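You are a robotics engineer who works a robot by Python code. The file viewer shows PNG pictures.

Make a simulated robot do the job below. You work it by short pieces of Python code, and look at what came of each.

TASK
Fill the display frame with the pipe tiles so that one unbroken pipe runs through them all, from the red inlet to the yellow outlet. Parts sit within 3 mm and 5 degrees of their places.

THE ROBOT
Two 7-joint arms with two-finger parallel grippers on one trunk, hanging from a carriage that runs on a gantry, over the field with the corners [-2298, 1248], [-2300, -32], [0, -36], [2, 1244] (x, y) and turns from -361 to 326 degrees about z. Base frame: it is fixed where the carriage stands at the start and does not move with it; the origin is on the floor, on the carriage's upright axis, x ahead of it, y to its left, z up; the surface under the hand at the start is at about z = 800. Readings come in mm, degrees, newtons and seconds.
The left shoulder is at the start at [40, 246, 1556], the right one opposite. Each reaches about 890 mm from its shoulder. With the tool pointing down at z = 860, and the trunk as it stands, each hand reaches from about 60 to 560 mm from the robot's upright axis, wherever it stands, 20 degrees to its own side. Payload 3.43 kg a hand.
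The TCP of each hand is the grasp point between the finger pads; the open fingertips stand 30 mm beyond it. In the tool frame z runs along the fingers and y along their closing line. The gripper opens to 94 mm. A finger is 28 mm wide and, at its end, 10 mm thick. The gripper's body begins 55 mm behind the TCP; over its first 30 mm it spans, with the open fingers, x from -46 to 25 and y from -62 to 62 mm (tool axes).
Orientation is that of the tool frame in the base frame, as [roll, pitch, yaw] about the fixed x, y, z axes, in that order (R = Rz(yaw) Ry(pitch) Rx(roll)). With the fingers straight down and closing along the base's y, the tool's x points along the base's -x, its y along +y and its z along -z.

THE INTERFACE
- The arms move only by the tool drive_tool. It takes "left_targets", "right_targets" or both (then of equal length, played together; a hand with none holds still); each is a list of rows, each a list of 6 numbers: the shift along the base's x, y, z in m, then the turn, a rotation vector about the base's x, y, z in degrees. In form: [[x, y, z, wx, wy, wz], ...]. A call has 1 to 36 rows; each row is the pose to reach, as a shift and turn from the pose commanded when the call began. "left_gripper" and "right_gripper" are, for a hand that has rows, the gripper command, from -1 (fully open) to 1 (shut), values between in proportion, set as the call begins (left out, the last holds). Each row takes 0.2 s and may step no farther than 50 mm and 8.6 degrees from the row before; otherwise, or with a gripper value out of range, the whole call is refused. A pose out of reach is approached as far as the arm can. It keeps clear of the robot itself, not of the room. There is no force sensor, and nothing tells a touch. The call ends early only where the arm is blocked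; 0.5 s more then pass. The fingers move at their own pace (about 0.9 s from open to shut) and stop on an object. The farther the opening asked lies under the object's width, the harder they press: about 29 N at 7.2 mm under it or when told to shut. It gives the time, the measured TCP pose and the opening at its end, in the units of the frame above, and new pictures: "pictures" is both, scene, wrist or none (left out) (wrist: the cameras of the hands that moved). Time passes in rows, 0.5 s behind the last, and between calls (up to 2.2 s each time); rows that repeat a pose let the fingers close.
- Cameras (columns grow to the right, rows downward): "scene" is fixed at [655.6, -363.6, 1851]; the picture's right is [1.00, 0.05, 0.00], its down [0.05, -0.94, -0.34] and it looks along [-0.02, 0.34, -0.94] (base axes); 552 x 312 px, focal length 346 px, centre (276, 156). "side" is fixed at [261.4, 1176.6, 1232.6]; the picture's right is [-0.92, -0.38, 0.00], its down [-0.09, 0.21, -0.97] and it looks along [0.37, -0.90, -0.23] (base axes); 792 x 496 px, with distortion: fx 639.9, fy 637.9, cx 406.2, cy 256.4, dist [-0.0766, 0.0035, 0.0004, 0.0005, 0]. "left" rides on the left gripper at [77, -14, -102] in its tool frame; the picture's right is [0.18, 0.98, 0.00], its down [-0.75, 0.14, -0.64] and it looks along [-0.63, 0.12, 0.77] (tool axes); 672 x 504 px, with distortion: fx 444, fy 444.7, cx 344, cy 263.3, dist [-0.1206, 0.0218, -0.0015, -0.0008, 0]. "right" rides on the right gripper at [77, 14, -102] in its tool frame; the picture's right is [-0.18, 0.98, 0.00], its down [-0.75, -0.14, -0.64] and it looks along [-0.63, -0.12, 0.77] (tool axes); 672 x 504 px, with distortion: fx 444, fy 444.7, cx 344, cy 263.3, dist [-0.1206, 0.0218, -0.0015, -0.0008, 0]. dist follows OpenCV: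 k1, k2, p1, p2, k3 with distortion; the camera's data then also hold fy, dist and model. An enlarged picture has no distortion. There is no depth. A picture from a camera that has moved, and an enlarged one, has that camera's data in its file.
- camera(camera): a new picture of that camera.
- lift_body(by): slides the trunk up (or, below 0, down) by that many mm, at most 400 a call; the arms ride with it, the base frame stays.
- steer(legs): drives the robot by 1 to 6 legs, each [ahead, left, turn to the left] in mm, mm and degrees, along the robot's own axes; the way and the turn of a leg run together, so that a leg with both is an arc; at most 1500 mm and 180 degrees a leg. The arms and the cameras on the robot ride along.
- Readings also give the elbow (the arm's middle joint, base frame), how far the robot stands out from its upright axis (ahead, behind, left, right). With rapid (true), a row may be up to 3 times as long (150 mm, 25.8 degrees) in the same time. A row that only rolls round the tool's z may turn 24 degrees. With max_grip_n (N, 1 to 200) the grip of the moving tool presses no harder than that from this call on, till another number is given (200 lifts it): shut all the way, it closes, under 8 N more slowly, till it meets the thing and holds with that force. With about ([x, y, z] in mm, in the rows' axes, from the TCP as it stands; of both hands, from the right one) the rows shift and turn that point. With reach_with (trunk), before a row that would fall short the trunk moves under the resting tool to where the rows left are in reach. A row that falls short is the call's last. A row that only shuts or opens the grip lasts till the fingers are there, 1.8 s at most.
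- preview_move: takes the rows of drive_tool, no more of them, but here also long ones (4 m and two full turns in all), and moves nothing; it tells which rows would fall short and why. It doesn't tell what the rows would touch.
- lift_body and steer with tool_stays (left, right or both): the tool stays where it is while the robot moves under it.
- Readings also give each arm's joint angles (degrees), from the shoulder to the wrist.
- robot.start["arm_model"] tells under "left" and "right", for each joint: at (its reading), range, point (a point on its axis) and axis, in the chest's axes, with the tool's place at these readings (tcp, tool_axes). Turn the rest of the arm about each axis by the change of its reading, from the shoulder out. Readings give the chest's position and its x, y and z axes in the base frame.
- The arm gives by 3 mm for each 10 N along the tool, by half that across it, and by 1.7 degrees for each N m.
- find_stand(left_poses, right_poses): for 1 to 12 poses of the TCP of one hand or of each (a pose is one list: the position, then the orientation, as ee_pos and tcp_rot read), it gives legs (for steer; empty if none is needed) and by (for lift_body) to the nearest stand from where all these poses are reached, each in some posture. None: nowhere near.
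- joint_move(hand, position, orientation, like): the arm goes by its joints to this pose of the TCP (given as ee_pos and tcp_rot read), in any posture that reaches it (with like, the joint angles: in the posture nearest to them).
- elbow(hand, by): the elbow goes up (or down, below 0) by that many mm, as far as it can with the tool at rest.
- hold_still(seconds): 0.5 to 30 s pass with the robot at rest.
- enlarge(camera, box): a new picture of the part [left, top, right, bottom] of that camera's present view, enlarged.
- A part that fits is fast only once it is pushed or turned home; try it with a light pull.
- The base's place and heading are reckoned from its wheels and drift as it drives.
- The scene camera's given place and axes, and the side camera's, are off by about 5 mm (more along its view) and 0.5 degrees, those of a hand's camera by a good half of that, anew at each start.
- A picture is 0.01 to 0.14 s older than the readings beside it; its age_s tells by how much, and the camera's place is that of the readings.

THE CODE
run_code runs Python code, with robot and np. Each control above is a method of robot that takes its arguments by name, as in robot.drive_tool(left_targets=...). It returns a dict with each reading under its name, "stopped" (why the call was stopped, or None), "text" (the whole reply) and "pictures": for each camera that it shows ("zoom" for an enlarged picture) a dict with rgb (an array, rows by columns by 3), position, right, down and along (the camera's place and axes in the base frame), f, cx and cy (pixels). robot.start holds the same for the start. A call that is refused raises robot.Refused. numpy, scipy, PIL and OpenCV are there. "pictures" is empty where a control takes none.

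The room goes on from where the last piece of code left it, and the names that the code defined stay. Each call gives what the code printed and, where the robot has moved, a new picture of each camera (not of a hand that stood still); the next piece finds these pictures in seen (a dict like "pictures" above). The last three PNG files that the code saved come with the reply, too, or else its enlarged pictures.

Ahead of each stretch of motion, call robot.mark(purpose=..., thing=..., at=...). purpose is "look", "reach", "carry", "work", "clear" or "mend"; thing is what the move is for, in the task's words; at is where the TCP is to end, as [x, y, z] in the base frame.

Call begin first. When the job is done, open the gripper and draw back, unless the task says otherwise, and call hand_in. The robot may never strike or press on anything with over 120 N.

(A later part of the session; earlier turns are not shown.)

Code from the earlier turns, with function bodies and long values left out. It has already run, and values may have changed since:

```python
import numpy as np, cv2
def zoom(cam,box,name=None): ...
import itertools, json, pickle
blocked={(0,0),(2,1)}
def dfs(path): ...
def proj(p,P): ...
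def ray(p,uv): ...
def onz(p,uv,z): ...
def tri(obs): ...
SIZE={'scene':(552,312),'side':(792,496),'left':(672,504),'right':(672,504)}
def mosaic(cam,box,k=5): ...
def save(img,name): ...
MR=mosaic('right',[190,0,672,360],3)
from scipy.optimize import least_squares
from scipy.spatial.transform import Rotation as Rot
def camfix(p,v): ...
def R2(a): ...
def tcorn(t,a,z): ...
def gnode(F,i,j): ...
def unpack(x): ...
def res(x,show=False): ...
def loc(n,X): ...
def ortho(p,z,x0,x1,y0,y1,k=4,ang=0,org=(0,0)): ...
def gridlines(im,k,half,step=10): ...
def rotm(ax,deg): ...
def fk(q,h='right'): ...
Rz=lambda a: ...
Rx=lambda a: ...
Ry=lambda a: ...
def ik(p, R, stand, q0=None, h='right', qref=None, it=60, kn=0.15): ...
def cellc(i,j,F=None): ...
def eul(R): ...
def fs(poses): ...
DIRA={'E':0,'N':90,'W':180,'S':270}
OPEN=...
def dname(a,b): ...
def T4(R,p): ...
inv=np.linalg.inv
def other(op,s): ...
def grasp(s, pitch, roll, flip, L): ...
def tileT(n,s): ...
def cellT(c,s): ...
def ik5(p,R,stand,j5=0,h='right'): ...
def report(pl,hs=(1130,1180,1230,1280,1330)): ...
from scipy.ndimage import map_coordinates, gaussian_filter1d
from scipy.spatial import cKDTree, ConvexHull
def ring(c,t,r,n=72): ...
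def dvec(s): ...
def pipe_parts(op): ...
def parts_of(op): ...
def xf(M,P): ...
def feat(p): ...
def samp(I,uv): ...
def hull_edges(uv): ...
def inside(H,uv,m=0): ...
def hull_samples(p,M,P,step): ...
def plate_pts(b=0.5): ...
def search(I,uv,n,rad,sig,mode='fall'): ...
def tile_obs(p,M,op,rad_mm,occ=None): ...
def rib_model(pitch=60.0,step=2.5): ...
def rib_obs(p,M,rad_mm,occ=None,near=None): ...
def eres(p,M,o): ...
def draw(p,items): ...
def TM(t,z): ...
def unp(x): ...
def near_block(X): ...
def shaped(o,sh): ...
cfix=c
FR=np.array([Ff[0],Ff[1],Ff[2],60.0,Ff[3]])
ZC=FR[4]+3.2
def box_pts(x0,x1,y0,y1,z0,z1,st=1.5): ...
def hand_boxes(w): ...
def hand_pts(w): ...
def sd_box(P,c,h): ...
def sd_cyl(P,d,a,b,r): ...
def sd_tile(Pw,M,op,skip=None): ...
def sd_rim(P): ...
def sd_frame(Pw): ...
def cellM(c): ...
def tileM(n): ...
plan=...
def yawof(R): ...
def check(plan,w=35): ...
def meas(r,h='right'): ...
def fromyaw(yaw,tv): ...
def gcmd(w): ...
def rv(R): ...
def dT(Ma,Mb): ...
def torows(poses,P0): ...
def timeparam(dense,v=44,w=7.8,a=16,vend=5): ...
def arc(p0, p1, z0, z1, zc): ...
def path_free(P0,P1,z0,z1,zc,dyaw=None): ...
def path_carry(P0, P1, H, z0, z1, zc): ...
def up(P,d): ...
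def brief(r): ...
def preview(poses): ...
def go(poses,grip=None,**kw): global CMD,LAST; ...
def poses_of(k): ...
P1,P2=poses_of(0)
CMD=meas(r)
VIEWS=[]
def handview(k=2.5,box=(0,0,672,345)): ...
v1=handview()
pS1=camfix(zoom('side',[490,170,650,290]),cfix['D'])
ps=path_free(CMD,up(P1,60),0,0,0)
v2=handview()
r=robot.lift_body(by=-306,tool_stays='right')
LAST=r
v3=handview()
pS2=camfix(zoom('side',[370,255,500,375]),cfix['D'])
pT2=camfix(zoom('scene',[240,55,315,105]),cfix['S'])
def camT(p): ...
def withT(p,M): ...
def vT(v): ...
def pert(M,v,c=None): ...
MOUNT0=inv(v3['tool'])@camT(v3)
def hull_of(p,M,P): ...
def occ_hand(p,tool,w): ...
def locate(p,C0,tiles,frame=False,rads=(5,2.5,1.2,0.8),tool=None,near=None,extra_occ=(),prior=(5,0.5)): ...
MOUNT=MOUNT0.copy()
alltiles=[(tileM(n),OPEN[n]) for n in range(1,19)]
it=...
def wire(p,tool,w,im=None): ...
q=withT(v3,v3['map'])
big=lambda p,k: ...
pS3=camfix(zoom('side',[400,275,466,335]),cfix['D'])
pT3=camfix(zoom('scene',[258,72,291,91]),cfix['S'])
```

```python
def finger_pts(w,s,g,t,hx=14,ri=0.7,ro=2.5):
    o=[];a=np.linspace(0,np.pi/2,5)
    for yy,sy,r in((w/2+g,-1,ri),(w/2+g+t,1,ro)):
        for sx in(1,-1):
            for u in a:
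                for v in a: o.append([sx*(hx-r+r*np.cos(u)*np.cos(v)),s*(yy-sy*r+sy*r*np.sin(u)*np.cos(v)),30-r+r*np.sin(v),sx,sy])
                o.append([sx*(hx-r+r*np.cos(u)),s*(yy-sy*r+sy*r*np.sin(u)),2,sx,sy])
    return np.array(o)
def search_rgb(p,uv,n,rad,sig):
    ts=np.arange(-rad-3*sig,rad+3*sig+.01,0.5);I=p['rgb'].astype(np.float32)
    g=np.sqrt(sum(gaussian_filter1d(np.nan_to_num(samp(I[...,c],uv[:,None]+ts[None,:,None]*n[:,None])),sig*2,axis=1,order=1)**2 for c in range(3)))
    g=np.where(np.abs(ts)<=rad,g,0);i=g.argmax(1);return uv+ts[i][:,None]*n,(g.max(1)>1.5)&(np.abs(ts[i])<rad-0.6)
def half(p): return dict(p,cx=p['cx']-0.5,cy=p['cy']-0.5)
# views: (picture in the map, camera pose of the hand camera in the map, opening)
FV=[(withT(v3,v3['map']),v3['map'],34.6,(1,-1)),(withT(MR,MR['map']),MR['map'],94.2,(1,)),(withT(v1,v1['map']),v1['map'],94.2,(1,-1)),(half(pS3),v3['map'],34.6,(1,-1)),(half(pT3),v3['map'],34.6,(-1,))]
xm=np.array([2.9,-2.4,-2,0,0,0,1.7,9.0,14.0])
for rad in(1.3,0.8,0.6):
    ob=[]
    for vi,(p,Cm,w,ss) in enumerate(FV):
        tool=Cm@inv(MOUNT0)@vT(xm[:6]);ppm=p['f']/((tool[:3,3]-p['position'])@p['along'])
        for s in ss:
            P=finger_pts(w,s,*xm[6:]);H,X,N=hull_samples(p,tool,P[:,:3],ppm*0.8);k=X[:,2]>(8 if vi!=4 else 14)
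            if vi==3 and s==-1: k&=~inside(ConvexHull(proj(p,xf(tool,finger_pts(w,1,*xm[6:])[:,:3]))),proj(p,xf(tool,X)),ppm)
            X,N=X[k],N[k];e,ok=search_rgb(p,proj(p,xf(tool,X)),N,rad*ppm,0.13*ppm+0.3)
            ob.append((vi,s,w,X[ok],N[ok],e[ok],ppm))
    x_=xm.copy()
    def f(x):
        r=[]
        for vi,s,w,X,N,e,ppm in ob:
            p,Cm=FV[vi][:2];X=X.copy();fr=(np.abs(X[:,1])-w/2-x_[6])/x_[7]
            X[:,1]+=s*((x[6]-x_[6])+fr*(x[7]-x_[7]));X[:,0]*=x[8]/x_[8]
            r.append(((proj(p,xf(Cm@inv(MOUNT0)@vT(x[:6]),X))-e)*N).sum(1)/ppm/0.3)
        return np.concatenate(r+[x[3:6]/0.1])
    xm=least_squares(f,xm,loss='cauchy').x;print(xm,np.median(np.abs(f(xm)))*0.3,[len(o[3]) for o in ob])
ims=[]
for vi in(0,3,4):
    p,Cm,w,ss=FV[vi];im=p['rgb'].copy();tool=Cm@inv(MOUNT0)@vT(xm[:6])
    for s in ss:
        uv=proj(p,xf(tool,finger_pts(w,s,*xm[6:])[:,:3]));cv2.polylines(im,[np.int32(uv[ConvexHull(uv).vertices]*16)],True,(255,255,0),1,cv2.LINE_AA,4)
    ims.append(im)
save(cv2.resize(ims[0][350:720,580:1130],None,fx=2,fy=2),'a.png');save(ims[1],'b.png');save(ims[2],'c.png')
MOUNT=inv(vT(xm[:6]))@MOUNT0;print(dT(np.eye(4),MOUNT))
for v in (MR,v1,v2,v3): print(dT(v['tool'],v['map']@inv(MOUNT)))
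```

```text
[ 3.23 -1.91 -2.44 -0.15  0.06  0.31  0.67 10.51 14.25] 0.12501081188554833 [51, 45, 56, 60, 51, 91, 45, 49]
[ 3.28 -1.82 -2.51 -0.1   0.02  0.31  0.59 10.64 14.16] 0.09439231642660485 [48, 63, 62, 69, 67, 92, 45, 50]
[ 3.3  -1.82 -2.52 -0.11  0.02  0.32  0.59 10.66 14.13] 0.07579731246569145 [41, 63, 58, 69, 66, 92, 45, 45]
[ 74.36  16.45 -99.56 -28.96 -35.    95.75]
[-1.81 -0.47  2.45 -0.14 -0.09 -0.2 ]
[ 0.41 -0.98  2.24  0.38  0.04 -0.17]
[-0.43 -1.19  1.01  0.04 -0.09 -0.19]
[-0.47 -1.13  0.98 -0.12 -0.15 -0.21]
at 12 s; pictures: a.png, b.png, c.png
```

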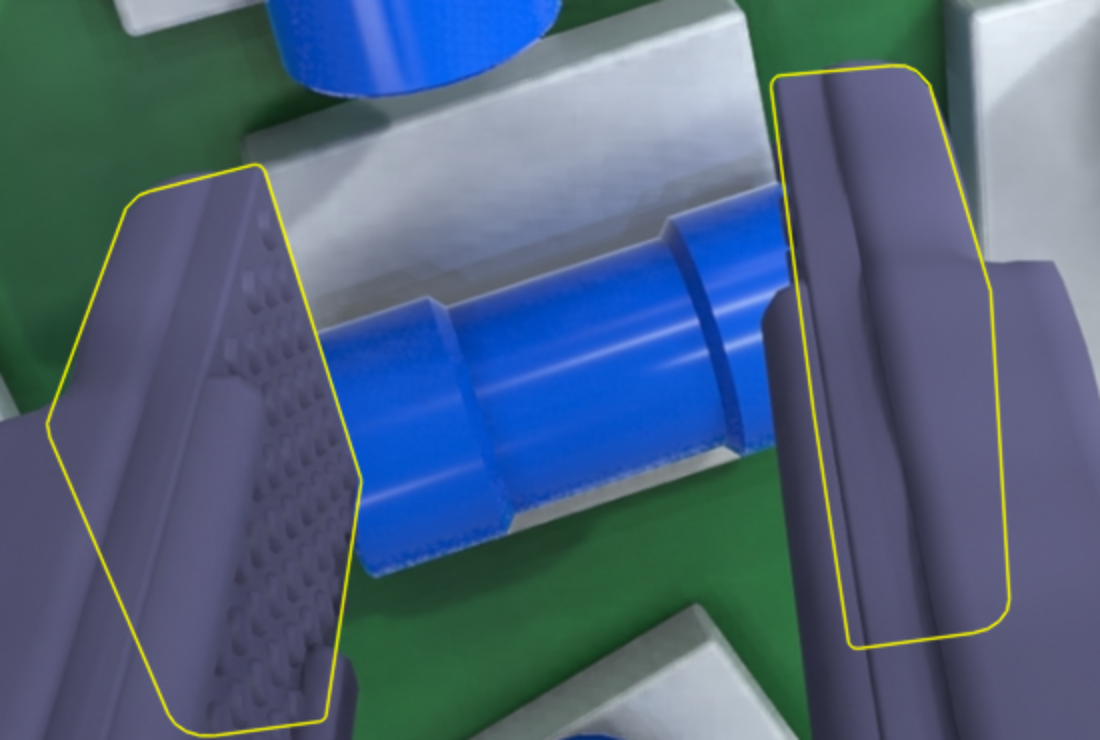

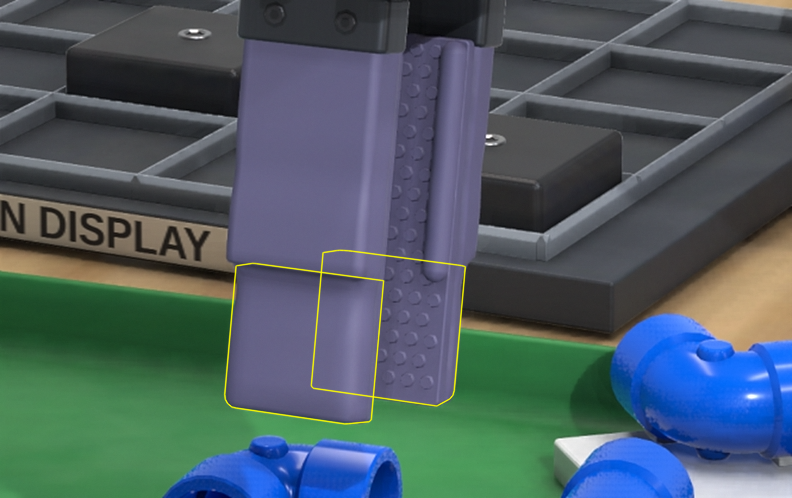

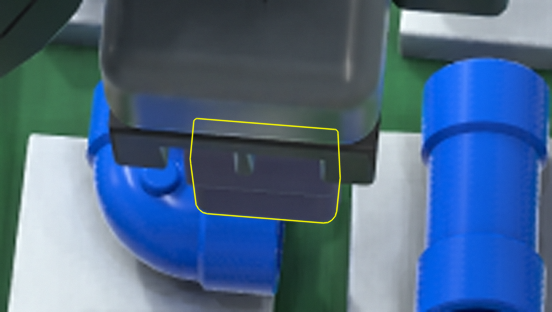

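```python
def toCmd(TOOL,target):
    d=dT(TOOL,target);return T4(Rot.from_rotvec(d[3:],degrees=True).as_matrix()@CMD[:3,:3],CMD[:3,3]+d[:3])
def path_down(P0,P1,frac=0.45,v=30,a=14):
    d=dT(P0,P1);out=[]
    for u in np.linspace(0,1,40):
        s=min(1,u/frac);s=s*(2-s)
        out.append(T4(Rot.from_rotvec(d[3:]*s,degrees=True).as_matrix()@P0[:3,:3],P0[:3,3]+np.r_[d[:2]*s,d[2]*u]))
    return timeparam(out,v=v,a=a)
TOOL=v3['map']@inv(MOUNT)
ps=path_down(CMD,toCmd(TOOL,P1));print([round(P[2,3],1) for P in ps],preview(ps))
r=go(ps)
v4=handview();Cm,it,e=locate(v4,camT(v4)@inv(MOUNT0)@MOUNT,alltiles);v4['map']=Cm;VIEWS.append(v4);TOOL=Cm@inv(MOUNT)
print('tool-target',dT(P1,TOOL),e,'tool-cmd',dT(CMD,TOOL),'tool-reading',dT(v4['tool'],TOOL),'cam',dT(camT(v4),Cm))
save(draw(v4,[]),'a.png')
```

```text
[np.float64(899.2), np.float64(876.1), np.float64(859.1), np.float64(851.1)] every row is in reach
t 12.9 stop None pos [620.2, 227.6, 850.0] rot [167.0, -0.2, 178.0] w 34.6 
  q [16.4, 3.1, 32.3, 96.0, 16.8, -104.4, 21.4] elbow [321.1, 11.5, 937.1] chest [-0.1, -31.6, 1251.9] [-1.0, -30.3, 67.8]
  rows 4 meas-cmd [-1.23 -0.2  -1.05 -0.11  0.15 -0.12]
tool-target [ 0.22 -0.18 -1.36 -0.11  0.06 -0.17] 0.09066101051904309 tool-cmd [-1.28 -0.4  -0.55 -0.23  0.01 -0.33] tool-reading [-0.05 -0.2   0.5  -0.12 -0.14 -0.21] cam [ 2.81  0.91 -0.8  -0.17 -0.12 -0.06]
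at 13 s; pictures: scene, right, side, a.png
```

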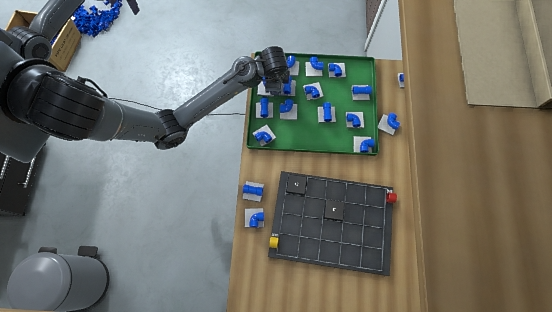

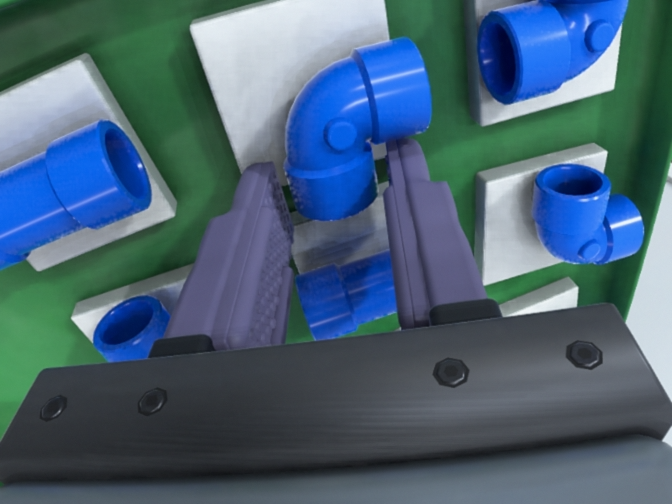

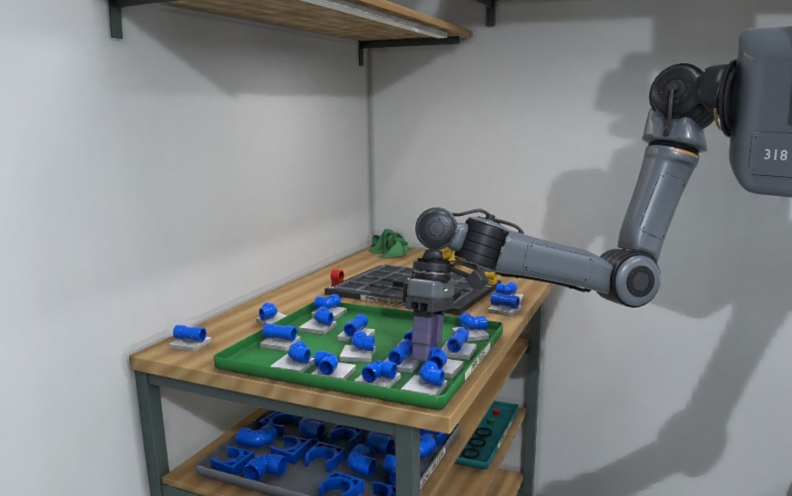

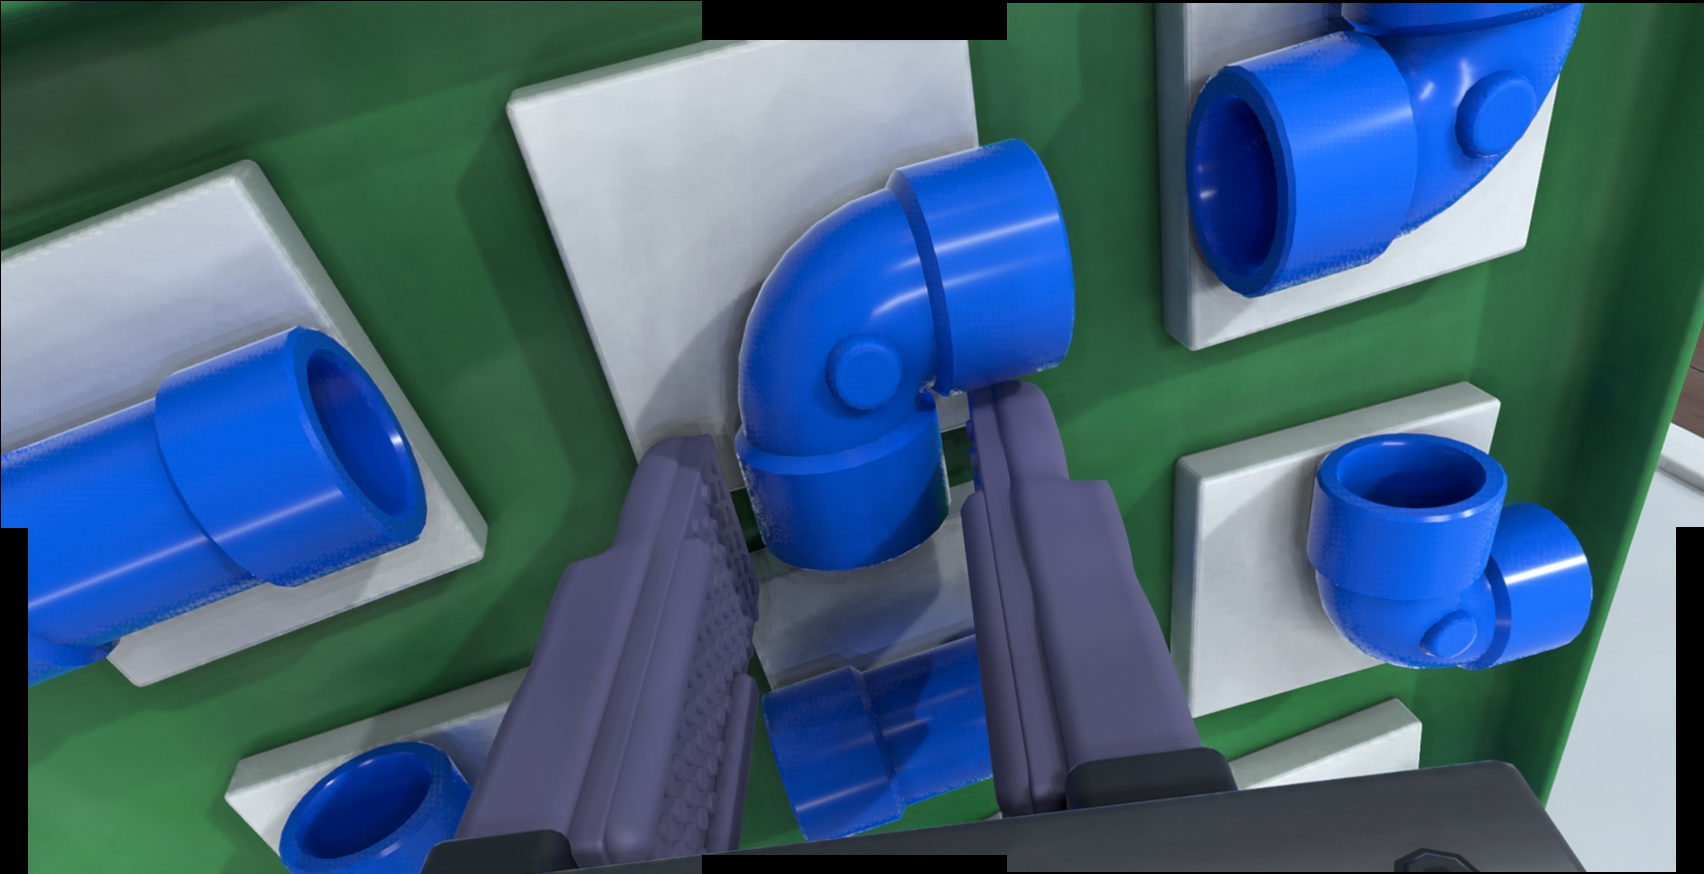

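```python
def inhand(p,H0,op,rads=(4,2,1,0.8),prior=(3,3)):
    feat(p);q=withT(p,MOUNT);occ=occ_hand(q,np.eye(4),p['w']);Hm=H0.copy();v0=np.zeros(6)
    for rad in rads:
        o=tile_obs(q,Hm,op,rad,occ)
        f=lambda v:np.r_[eres(q,H0@vT(v),o)/0.3,v[:3]/prior[0],v[3:]/prior[1]]
        s=least_squares(f,v0,loss='soft_l1' if rad>2 else 'cauchy');v0=s.x;Hm=H0@vT(v0)
    J=s.jac;sd=np.sqrt(np.diag(inv(J.T@J)))*1.5
    return Hm,o,v0,np.median(np.abs(f(v0)))*0.3,sd
n=plan[0][0]
H0=inv(TOOL)@tileM(n)
H1,o,dv,e,sd=inhand(v4,H0,OPEN[n]);print('before',dv,e,sd)
r=go([CMD],1.0)
v5=handview();H2,o,dv,e,sd=inhand(v5,H0,OPEN[n]);print('after',dv,e,sd,len(o['X']))
save(draw(withT(v5,MOUNT),[(H2,o)]),'a.png')
```

```text
before [ 0.09 -0.   -0.37 -0.35 -0.17  0.02] 0.03689938942872772 [0.08 0.06 0.25 0.42 0.4  0.22]
t 13.6 stop None pos [620.6, 227.7, 850.3] rot [167.0, -0.1, 178.0] w 25.7 
  q [16.4, 3.1, 32.3, 96.0, 16.8, -104.4, 21.4] elbow [321.1, 11.5, 937.1] chest [0.1, -31.5, 1251.9] [-1.0, -30.3, 67.8]
  rows 1 meas-cmd [-0.83 -0.1  -0.75 -0.11  0.05 -0.12]
after [-0.1  -0.29 -0.58 -0.21 -0.2  -0.09] 0.03068268182830176 [0.08 0.05 0.28 0.43 0.41 0.2 ] 157
at 14 s; pictures: scene, right, side, a.png
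```

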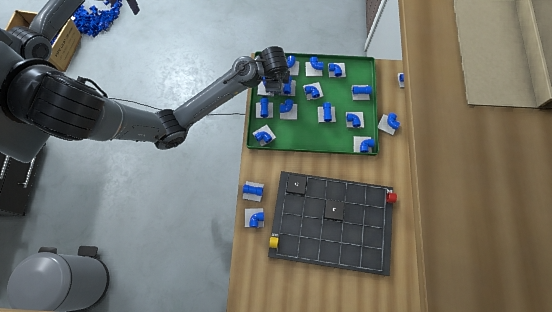

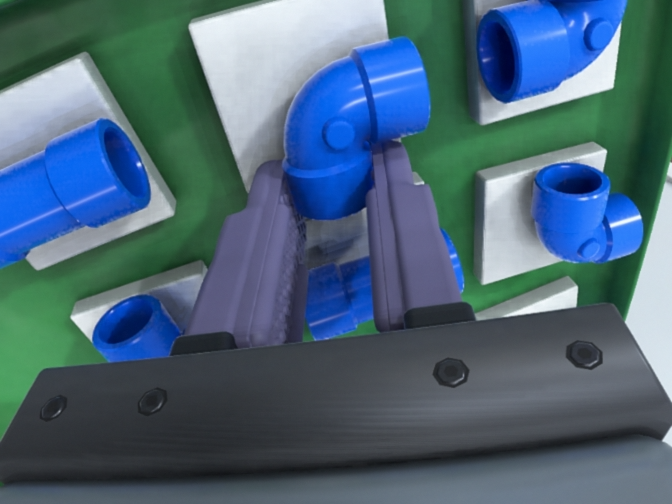

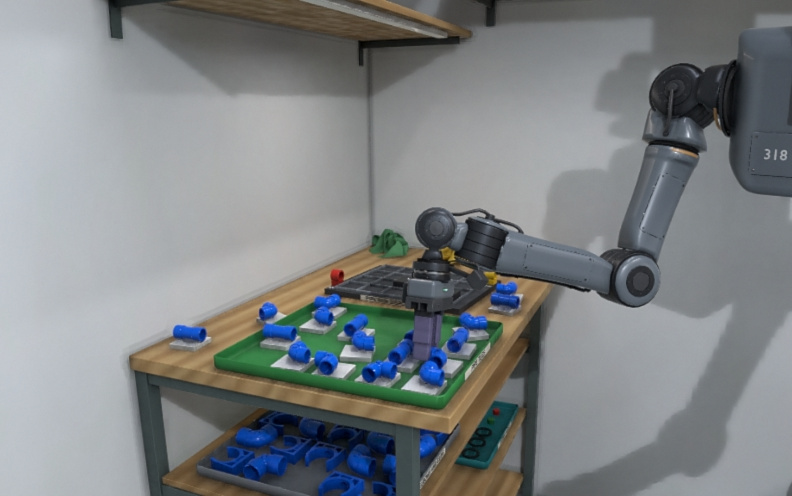

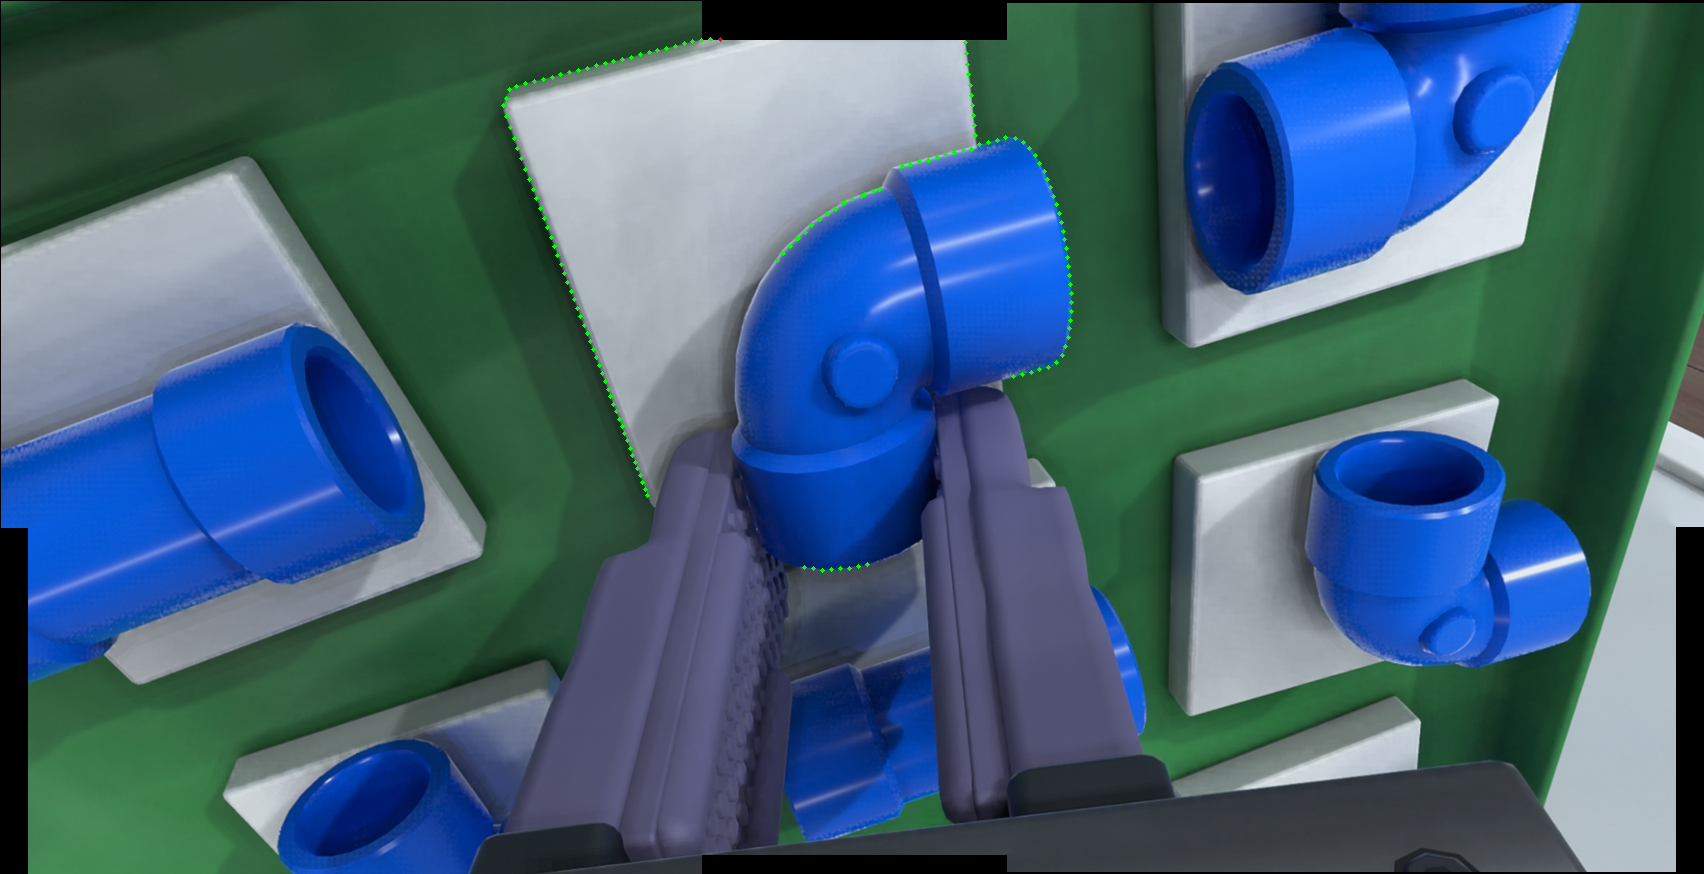

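```python
BIAS=inv(H0)@H1; H=H2@inv(BIAS)
def target_tile(k):
    n,s,c,cs=plan[k][:4];return T4(Rz(FR[2]+DIRA[cs]-DIRA[s]),np.r_[cellc(*c),ZC])
k=0;TT=target_tile(k);P2=TT@inv(H)
OFF=np.array([-1.0,-0.4,0])   # true minus commanded
def cmd_for(P): Q=P.copy();Q[:3,3]-=OFF;return Q
robot.mark(purpose='carry',thing='elbow pipe tile into the cell at the red inlet',at=[float(v) for v in P2[:3,3].round()])
ps=path_carry(CMD,cmd_for(up(P2,40)),H,855,872,878);print(len(ps),preview(ps))
print(np.array([(P@H)[:3,3] for P in ps]).round())
```

```text
16 every row is in reach
[[ 591.  234.  832.]
 [ 593.  232.  865.]
 [ 619.  206.  878.]
 [ 647.  177.  878.]
 [ 676.  147.  878.]
 [ 705.  118.  878.]
 [ 734.   89.  878.]
 [ 762.   59.  878.]
 [ 791.   30.  878.]
 [ 820.    1.  878.]
 [ 848.  -29.  878.]
 [ 877.  -58.  878.]
 [ 905.  -87.  878.]
 [ 927. -109.  878.]
 [ 942. -124.  875.]
 [ 944. -126.  867.]]
at 14 s; pictures: scene, side
```

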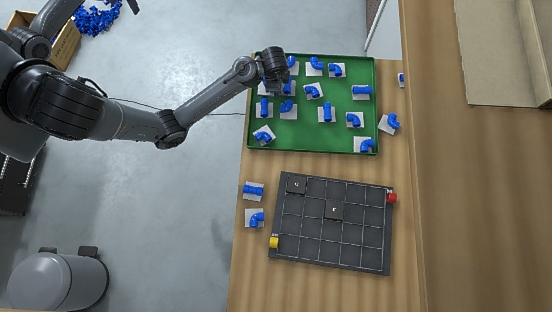

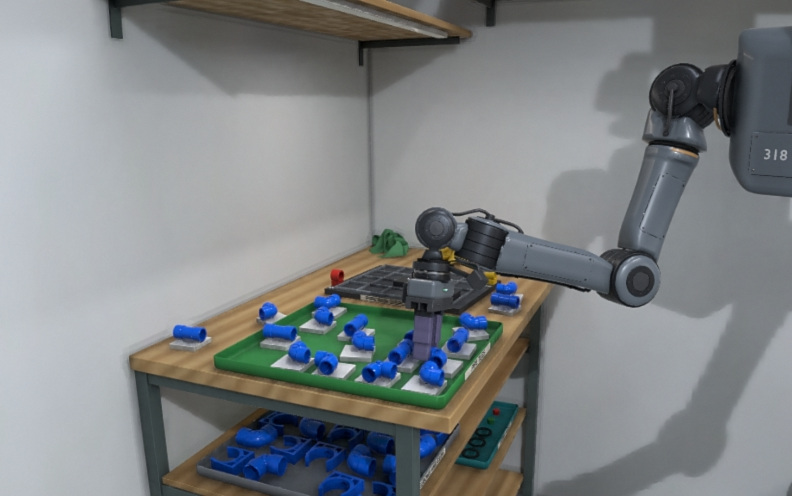

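```python
print(preview(ps+[cmd_for(up(P2,15)),cmd_for(up(P2,-2))]))
r=go(ps)
v6=handview();H3,o,dv,e,sd=inhand(v6,H2,OPEN[n]);print('in hand change',dv,e,sd,len(o['X']))
C0=camT(v6)@inv(MOUNT0)@MOUNT
PLACED=[];left=lambda k:[(tileM(q[0]),OPEN[q[0]]) for q in plan[k:]]
hh=hull_of(withT(v6,MOUNT),H3,np.vstack([plate_pts()]+[a[::7] for a in parts_of(OPEN[n])]))
Cm,it,e=locate(v6,C0,left(1),frame=True,extra_occ=[hh]);v6['map']=Cm;VIEWS.append(v6);TOOL=Cm@inv(MOUNT)
print(e,[len(o['X']) for M,o in it],'tool-cmd',dT(CMD,TOOL),'tool-reading',dT(v6['tool'],TOOL),'cam',dT(camT(v6),Cm))
H=H3@inv(BIAS);print('tile-target',dT(TT,TOOL@H))
save(draw(withT(v6,Cm),it+[(TOOL@H3,o)]),'a.png')
```

```text
every row is in reach
t 17.3 stop None pos [933.5, -154.5, 902.1] rot [167.1, -0.2, 84.4] w 25.7 
  q [29.8, 50.8, 59.0, 38.3, 31.6, -80.6, 60.0] elbow [541.1, -91.2, 1090.6] chest [-0.1, -31.4, 1251.9] [-1.1, -30.3, 67.8]
  rows 16 meas-cmd [-2.51  1.46 -0.49  0.09 -0.17  0.05]
in hand change [-0.04 -0.04  0.1   0.33 -0.33  0.04] 0.033934707661587966 [0.07 0.05 0.25 0.34 0.35 0.19] 187
0.0304687644052663 [103] tool-cmd [-4.14 -0.14  0.1  -0.17 -0.21 -0.13] tool-reading [-1.63 -1.6   0.59 -0.26 -0.04 -0.18] cam [-0.1  -4.79 -1.37 -0.14  0.18  0.07]
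tile-target [-2.97  0.18 40.13 -0.53 -0.5  -0.09]
at 17 s; pictures: scene, right, side, a.png
```

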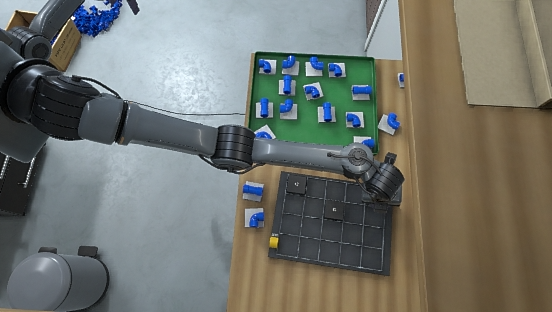

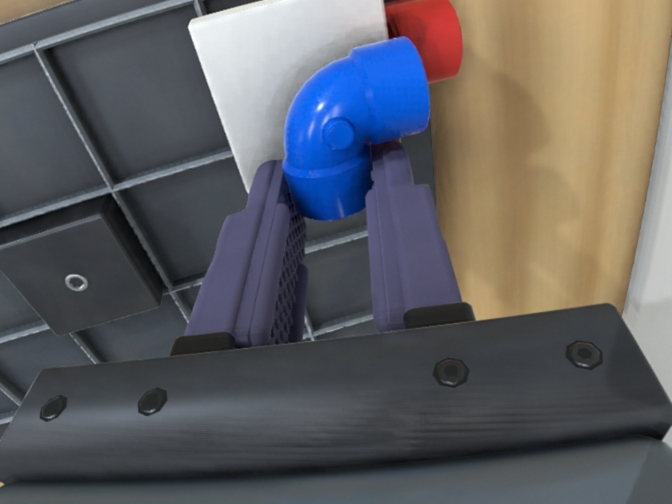

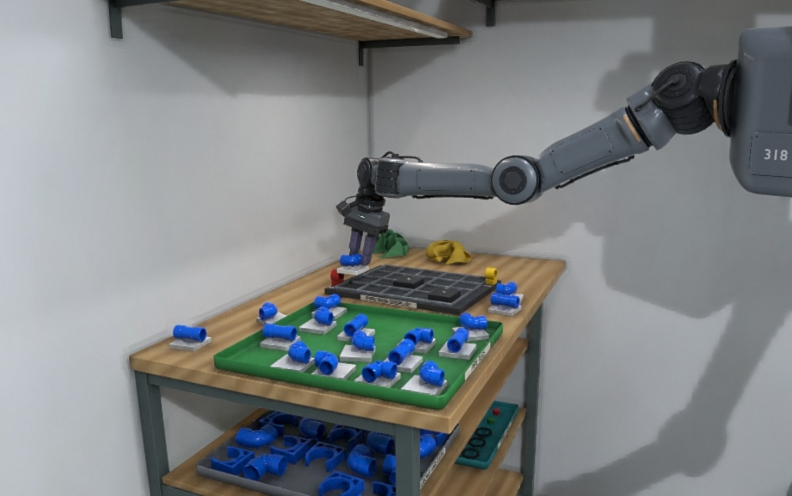

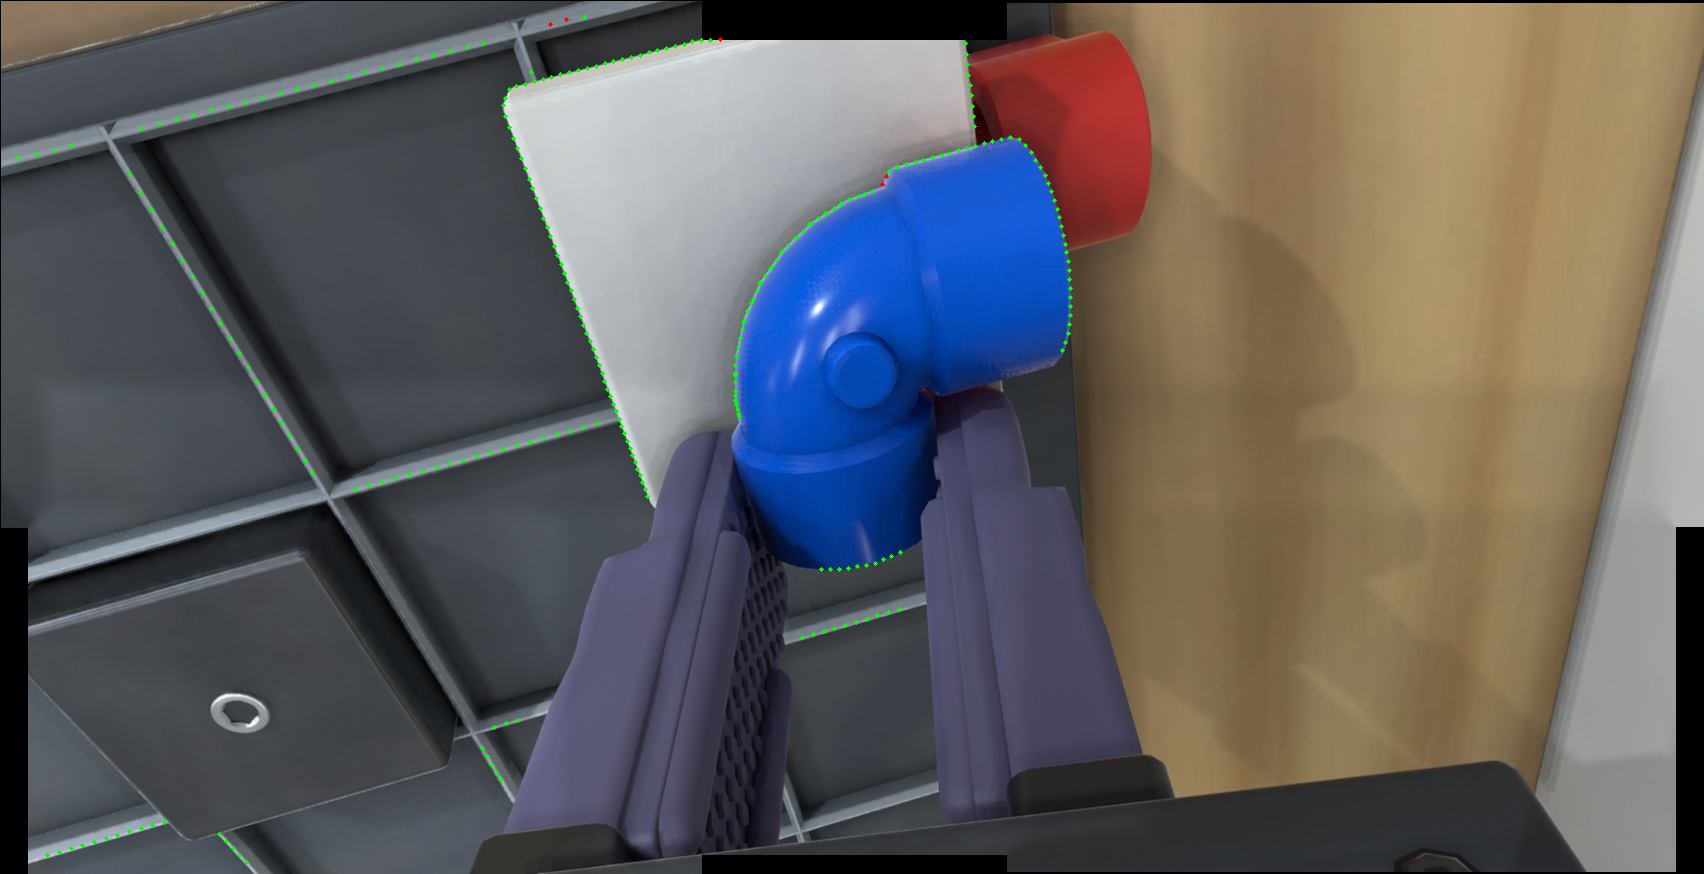

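```python
RIBX,RIBD=rib_model(step=2.0)
def static_occ(q):
    o=[];M=TM(FR,FR[4])
    bx=lambda c,h:np.array(c)+np.array(list(itertools.product((-1,1),repeat=3)))*np.array(h)
    for P in [bx([(i-2)*60,(1.5-j)*60,4],[26,26,10.3]) for i,j in blocked]+[bx([164,90,13],[13,15,20]),bx([-164,-90,13],[13,15,20])]:
        X=xf(M,P)
        if ((X-q['position'])@q['along']).min()>10: o.append(ConvexHull(proj(q,X)))
    return o
def rib_obs(p,M,rad_mm,occ=None,near=None):
    feat(p);Xw=xf(M,RIBX);dep=(Xw-p['position'])@p['along'];k=dep>30
    if near is not None: k&=np.linalg.norm(Xw[:,:2]-near[:2],axis=1)<near[2]
    X,D=RIBX[k],RIBD[k];uv=proj(p,xf(M,X));d=proj(p,xf(M,X+D))-uv;d/=np.linalg.norm(d,axis=1,keepdims=True);N=np.stack([d[:,1],-d[:,0]],1)
    k=(uv[:,0]>0)&(uv[:,1]>0)&(uv[:,0]<p['rgb'].shape[1])&(uv[:,1]<p['rgb'].shape[0]);X,N,uv=X[k],N[k],uv[k]
    if len(X)==0: return dict(X=X,N=N,e=uv,ty=np.zeros(0),ppm=1)
    ppm=p['f']/np.median((xf(M,X)-p['position'])@p['along'])
    e,ok=search(p['fg'],uv,N,max(2,rad_mm*ppm),max(0.7,0.2*ppm),'peak')
    c=samp(p['fg'],e);l,r=samp(p['fg'],e-2.6*ppm*N),samp(p['fg'],e+2.6*ppm*N);b=samp(p['fb'],e)
    ok&=(c-np.minimum(l,r)>20)&(c-np.maximum(l,r)>4)&(c<215)&(b>0)&(b<50)&(samp(p['fG'],e)>samp(p['fR'],e))
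    for Hh in static_occ(p): ok&=~inside(Hh,e,0.6*ppm)
    for Hh in (occ or []): ok&=~inside(Hh,e,1.5*ppm)
    return dict(X=X[ok],N=N[ok],e=e[ok],ty=np.full(ok.sum(),2),ppm=ppm)
Cm,it,e=locate(v6,C0,left(1),frame=True,extra_occ=[hh]);TOOL=Cm@inv(MOUNT)
print(e,[len(o['X']) for M,o in it],'tool-cmd',dT(CMD,TOOL),'tile-target',dT(TT,TOOL@H))
def static_view(cam,X,half_mm=60,k=6):
    key={'side':'D','scene':'S'}[cam];p=camfix(robot.start['pictures'][cam],cfix[key]);uv=proj(p,X);w,h=SIZE[cam];bw,bh=int(round(w/k)),int(round(h/k))
    x0=int(np.clip(uv[0]-bw/2,0,w-bw));y0=int(np.clip(uv[1]-bh/2,0,h-bh))
    return half(camfix(zoom(cam,[x0,y0,x0+bw,y0+bh]),cfix[key]))
def fit_static(p,M0,op,occ=None,prior=(2,2,1,0.3,0.3,0.5),rads=(3,1.5,1)):
    v0=np.zeros(6);M=M0
    for rad in rads:
        o=tile_obs(p,M,op,rad,occ);f=lambda v:np.r_[eres(p,pert(M0,v),o)/0.3,v/np.array(prior)]
        v0=least_squares(f,v0,loss='cauchy').x;M=pert(M0,v0)
    return M,o,v0
p=static_view('side',(TOOL@H)[:3,3]);M,o2,dv=fit_static(p,TOOL@H,OPEN[n],occ_hand(p,TOOL,25.7),prior=(2,0.2,1,0.3,0.3,0.3));print('side',dv,len(o2['X']))
save(cv2.resize(draw(p,[(M,o2),(TM(FR,FR[4]),rib_obs(p,TM(FR,FR[4]),1))]),None,fx=2,fy=2),'b.png')
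save(draw(withT(v6,Cm),it),'a.png')
```

```text
0.09307820841691958 [181] tool-cmd [-4.04 -0.26  0.13 -0.1  -0.13 -0.15] tile-target [-2.91  0.09 40.18 -0.46 -0.43 -0.11]
side [-0.43 -0.04 -0.39  0.78  0.57  0.99] 136
at 17 s; pictures: b.png, a.png
```

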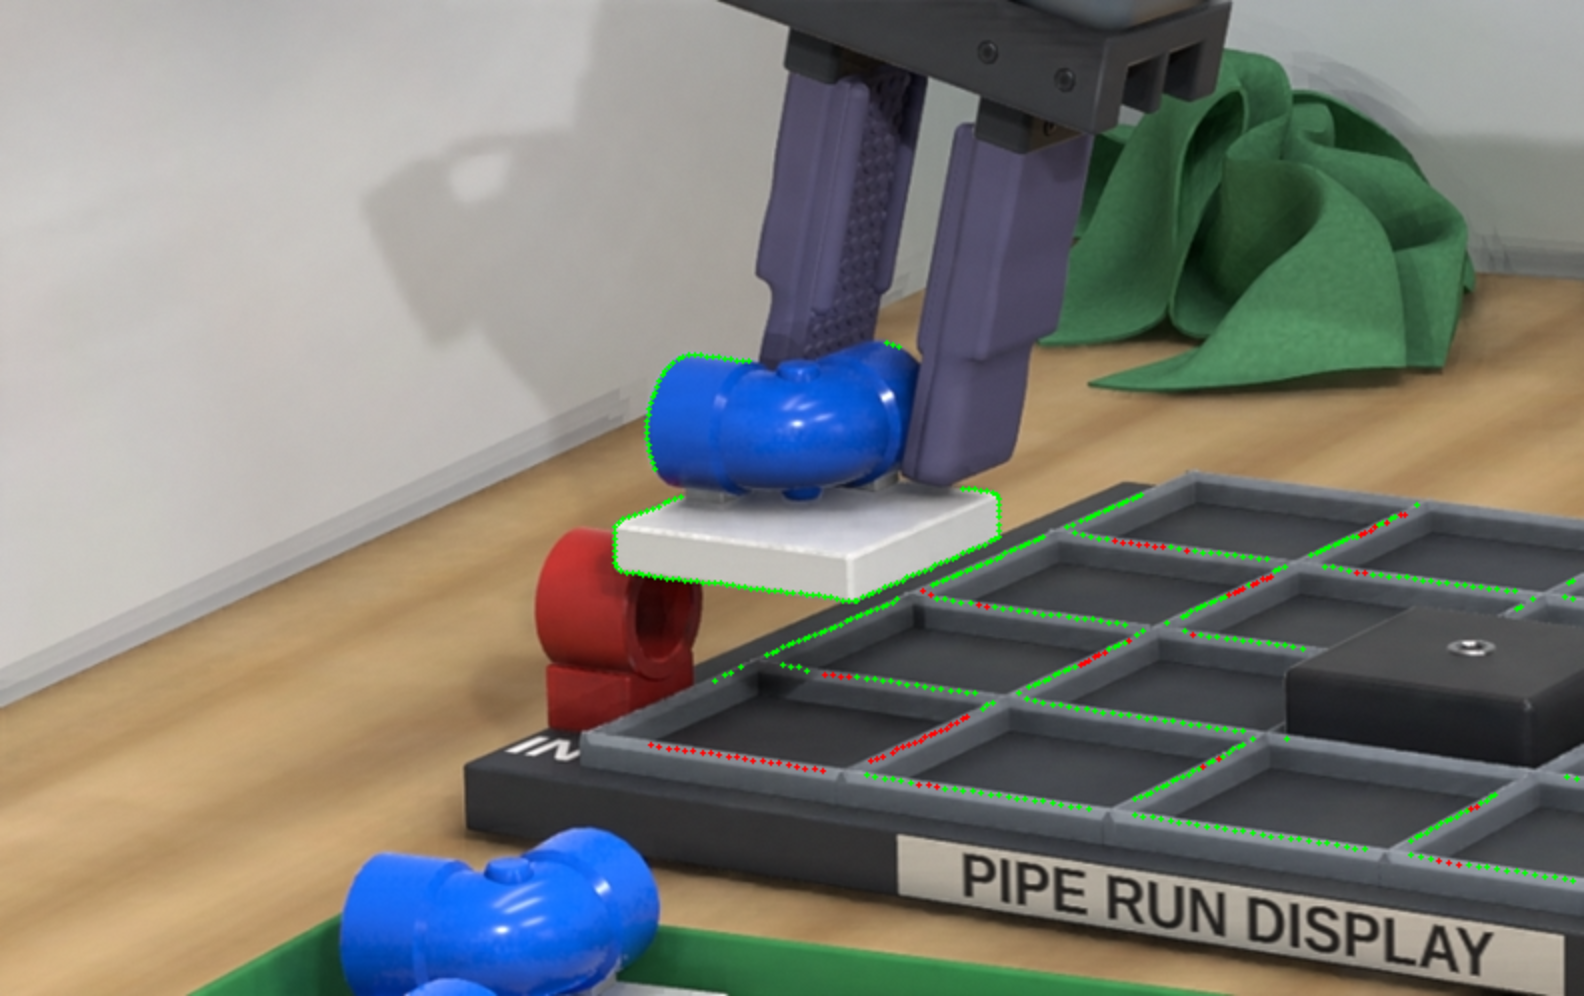

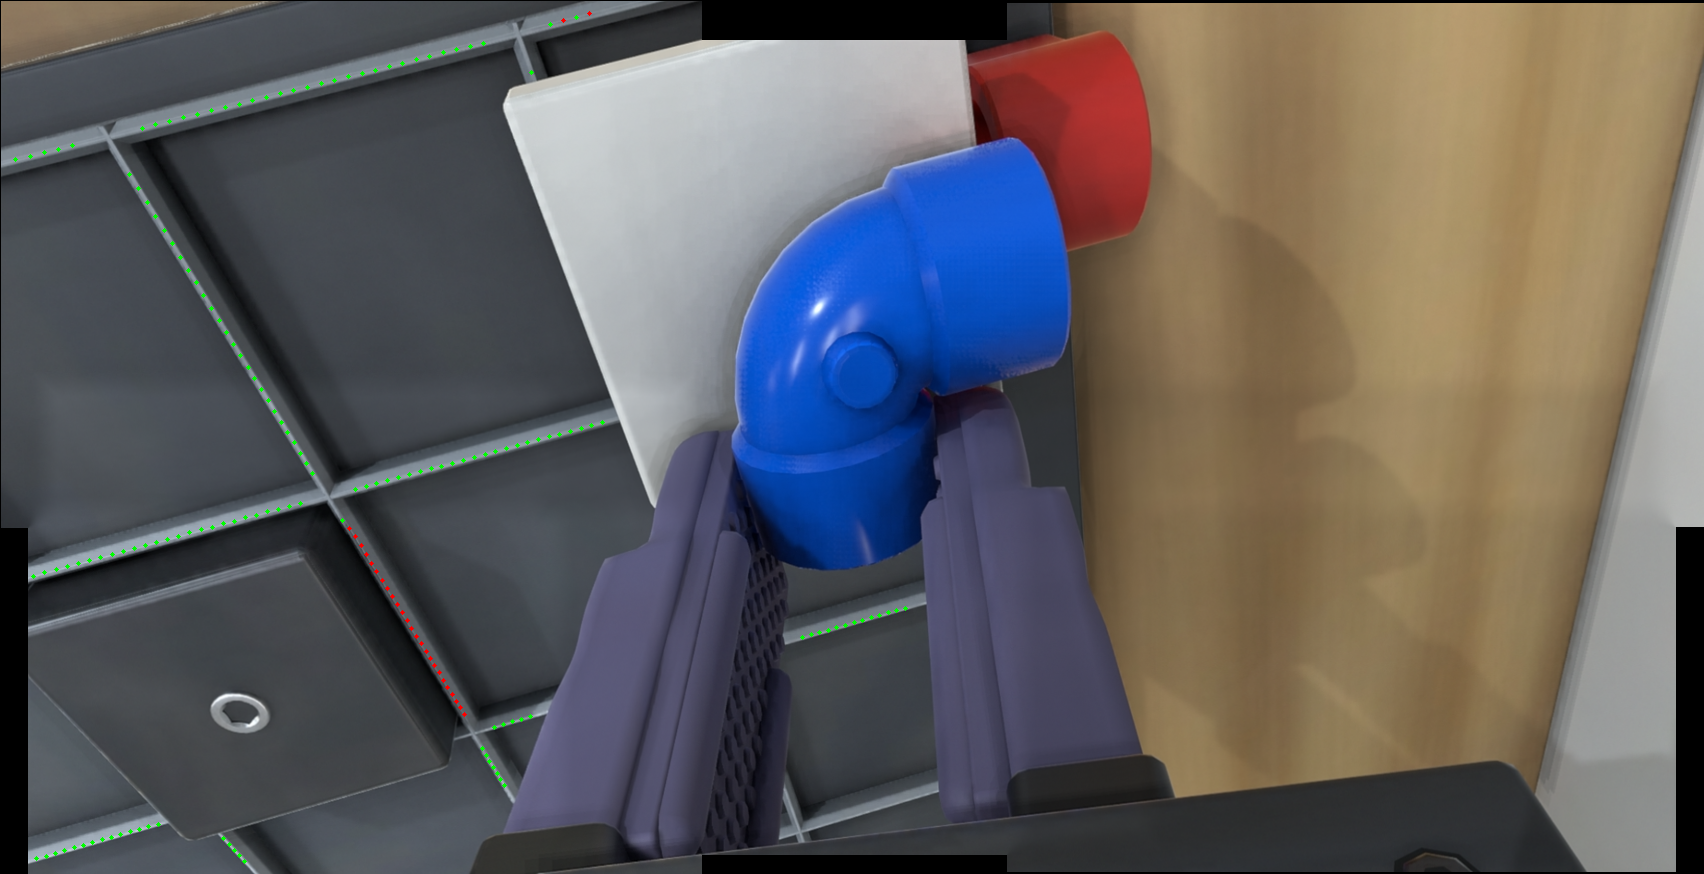

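```python
rib_peak=rib_obs
XS=np.array([[0.4,0],[-0.4,0],[1.5,-2.2],[-1.5,-2.2]])
def rib_sil(p,M,rad_mm,occ=None,near=None):
    feat(p);Xw=xf(M,RIBX);k=(Xw-p['position'])@p['along']>30
    if near is not None: k&=np.linalg.norm(Xw[:,:2]-near[:2],axis=1)<near[2]
    X,D=RIBX[k],RIBD[k];uv=proj(p,xf(M,X));k=(uv[:,0]>0)&(uv[:,1]>0)&(uv[:,0]<p['rgb'].shape[1])&(uv[:,1]<p['rgb'].shape[0]);X,D,uv=X[k],D[k],uv[k]
    if len(X)==0: return dict(X=X,N=uv,e=uv,ty=np.zeros(0),ppm=1)
    ppm=p['f']/np.median((xf(M,X)-p['position'])@p['along'])
    S=np.cross(D,[0,0,1.]);V=X-xf(inv(M),p['position']);S*=np.sign((S*V).sum(1))[:,None]
    d=proj(p,xf(M,X+D))-uv;d/=np.linalg.norm(d,axis=1,keepdims=True);N=np.stack([d[:,1],-d[:,0]],1);N*=np.sign(((proj(p,xf(M,X+S))-uv)*N).sum(1))[:,None]
    cand=np.stack([X+S*a+[0,0,b] for a,b in XS],1);j=((proj(p,xf(M,cand))-uv[:,None])*N[:,None]).sum(2).argmax(1);X=cand[np.arange(len(X)),j];uv=proj(p,xf(M,X))
    e,ok=search(p['fg'],uv,N,max(2,rad_mm*ppm),max(0.7,0.12*ppm))
    off=max(1.5,0.45*ppm);ci,co,co2=samp(p['fg'],e-off*N),samp(p['fg'],e+off*N),samp(p['fg'],e+2.5*off*N);b=samp(p['fb'],e-off*N)
    ok&=(ci-co>18)&(co-co2<12)&(ci<215)&(b>0)&(b<50)&(co<105)&(samp(p['fG'],e-off*N)>samp(p['fR'],e-off*N))
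    for Hh in static_occ(p): ok&=~inside(Hh,e,0.6*ppm)
    for Hh in (occ or []): ok&=~inside(Hh,e,1.5*ppm)
    return dict(X=X[ok],N=N[ok],e=e[ok],ty=np.full(ok.sum(),3),ppm=ppm)
def rib_obs(p,M,rad,occ=None,near=None):
    a=rib_peak(p,M,rad,occ,near);k=~near_block(a['X']) if len(a['X']) else np.zeros(0,bool)
    a={q:(a[q][k] if q!='ppm' else a[q]) for q in a}
    if rad>2: return a
    b=rib_sil(p,M,rad,occ,near)
    return {q:(np.concatenate([a[q],b[q]]) if q!='ppm' else max(a[q],b[q])) for q in a}
Cm,it,e=locate(v6,C0,left(1),frame=True,extra_occ=[hh]);TOOL=Cm@inv(MOUNT)
M,o=it[-1];rr=eres(withT(v6,Cm),M,o)
print(e,[(t,(o['ty']==t).sum(),np.median(rr[o['ty']==t]).round(2)) for t in(2,3)],'tile-target',dT(TT,TOOL@H))
def level(Tn,Tt,dz,k=0.5):
    # goal for the tile: over the cell, with only a part of the measured tilt taken out
    w=rv(Tn[:3,:3]@Tt[:3,:3].T);w[2]=0
    return up(T4(Rot.from_rotvec(w*(1-k),degrees=True).as_matrix()@Tt[:3,:3],Tt[:3,3]),dz)
goal=level(TOOL@H,TT,11)@inv(H)
ps=path_down(CMD,toCmd(TOOL,goal),frac=0.4,v=16,a=8);r=go(ps)
def look_place(k,Hprev,save_as='a.png'):
    global TOOL,H,HRAW
    n=plan[k][0];v=handview();HRAW,o,dv,e,sd=inhand(v,Hprev,OPEN[n]);print('in hand change',dv,round(e,2),len(o['X']))
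    hh=hull_of(withT(v,MOUNT),HRAW,np.vstack([plate_pts()]+[a[::7] for a in parts_of(OPEN[n])]))
    C0=camT(v)@inv(MOUNT0)@MOUNT;C0[:3,3]+=DRIFT
    Cm,it,e=locate(v,C0,PLACED+left(k+1),frame=True,extra_occ=[hh]);v['map']=Cm;TOOL=Cm@inv(MOUNT);H=HRAW@inv(BIAS)
    print('fit',round(e,2),[len(q['X']) for M,q in it],'tool-cmd',dT(CMD,TOOL),'tool-reading',dT(v['tool'],TOOL),'\ntile-target',dT(target_tile(k),TOOL@H))
    LOG.append(dict(k=k,cmd=CMD.copy(),tool=TOOL.copy(),read=v['tool'],cam=camT(v),q=LAST['right_joint angles']))
    save(cv2.resize(draw(withT(v,Cm),it+[(TOOL@HRAW,o)]),None,fx=0.6,fy=0.6,interpolation=cv2.INTER_AREA),save_as);return v
LOG=[];DRIFT=np.array([-1,-1.2,0.6])
v7=look_place(0,H3)
```

```text
0.09665705877847217 [(2, np.int64(130), np.float64(-0.05)), (3, np.int64(173), np.float64(-0.08))] tile-target [-2.85  0.09 40.25 -0.41 -0.44 -0.15]
t 18.2 stop None pos [938.8, -155.4, 873.6] rot [167.6, 0.0, 84.5] w 25.7 
  q [32.0, 52.5, 60.1, 29.8, 27.7, -74.2, 62.8] elbow [549.7, -89.8, 1102.5] chest [0.1, -31.5, 1251.9] [-1.0, -30.3, 67.8]
  rows 3 meas-cmd [-0.27  0.8   0.33 -0.27  0.13 -0.  ]
in hand change [ 0.   -0.01  0.01 -0.07  0.   -0.02] 0.03 187
fit 0.06 [240] tool-cmd [-2.79  0.48  0.79 -0.32  0.01 -0.35] tool-reading [-2.52 -0.33  0.46 -0.06 -0.12 -0.35] 
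tile-target [ 1.19  0.58 11.48 -0.47  0.   -0.17]
at 18 s; pictures: scene, right, side, a.png
```

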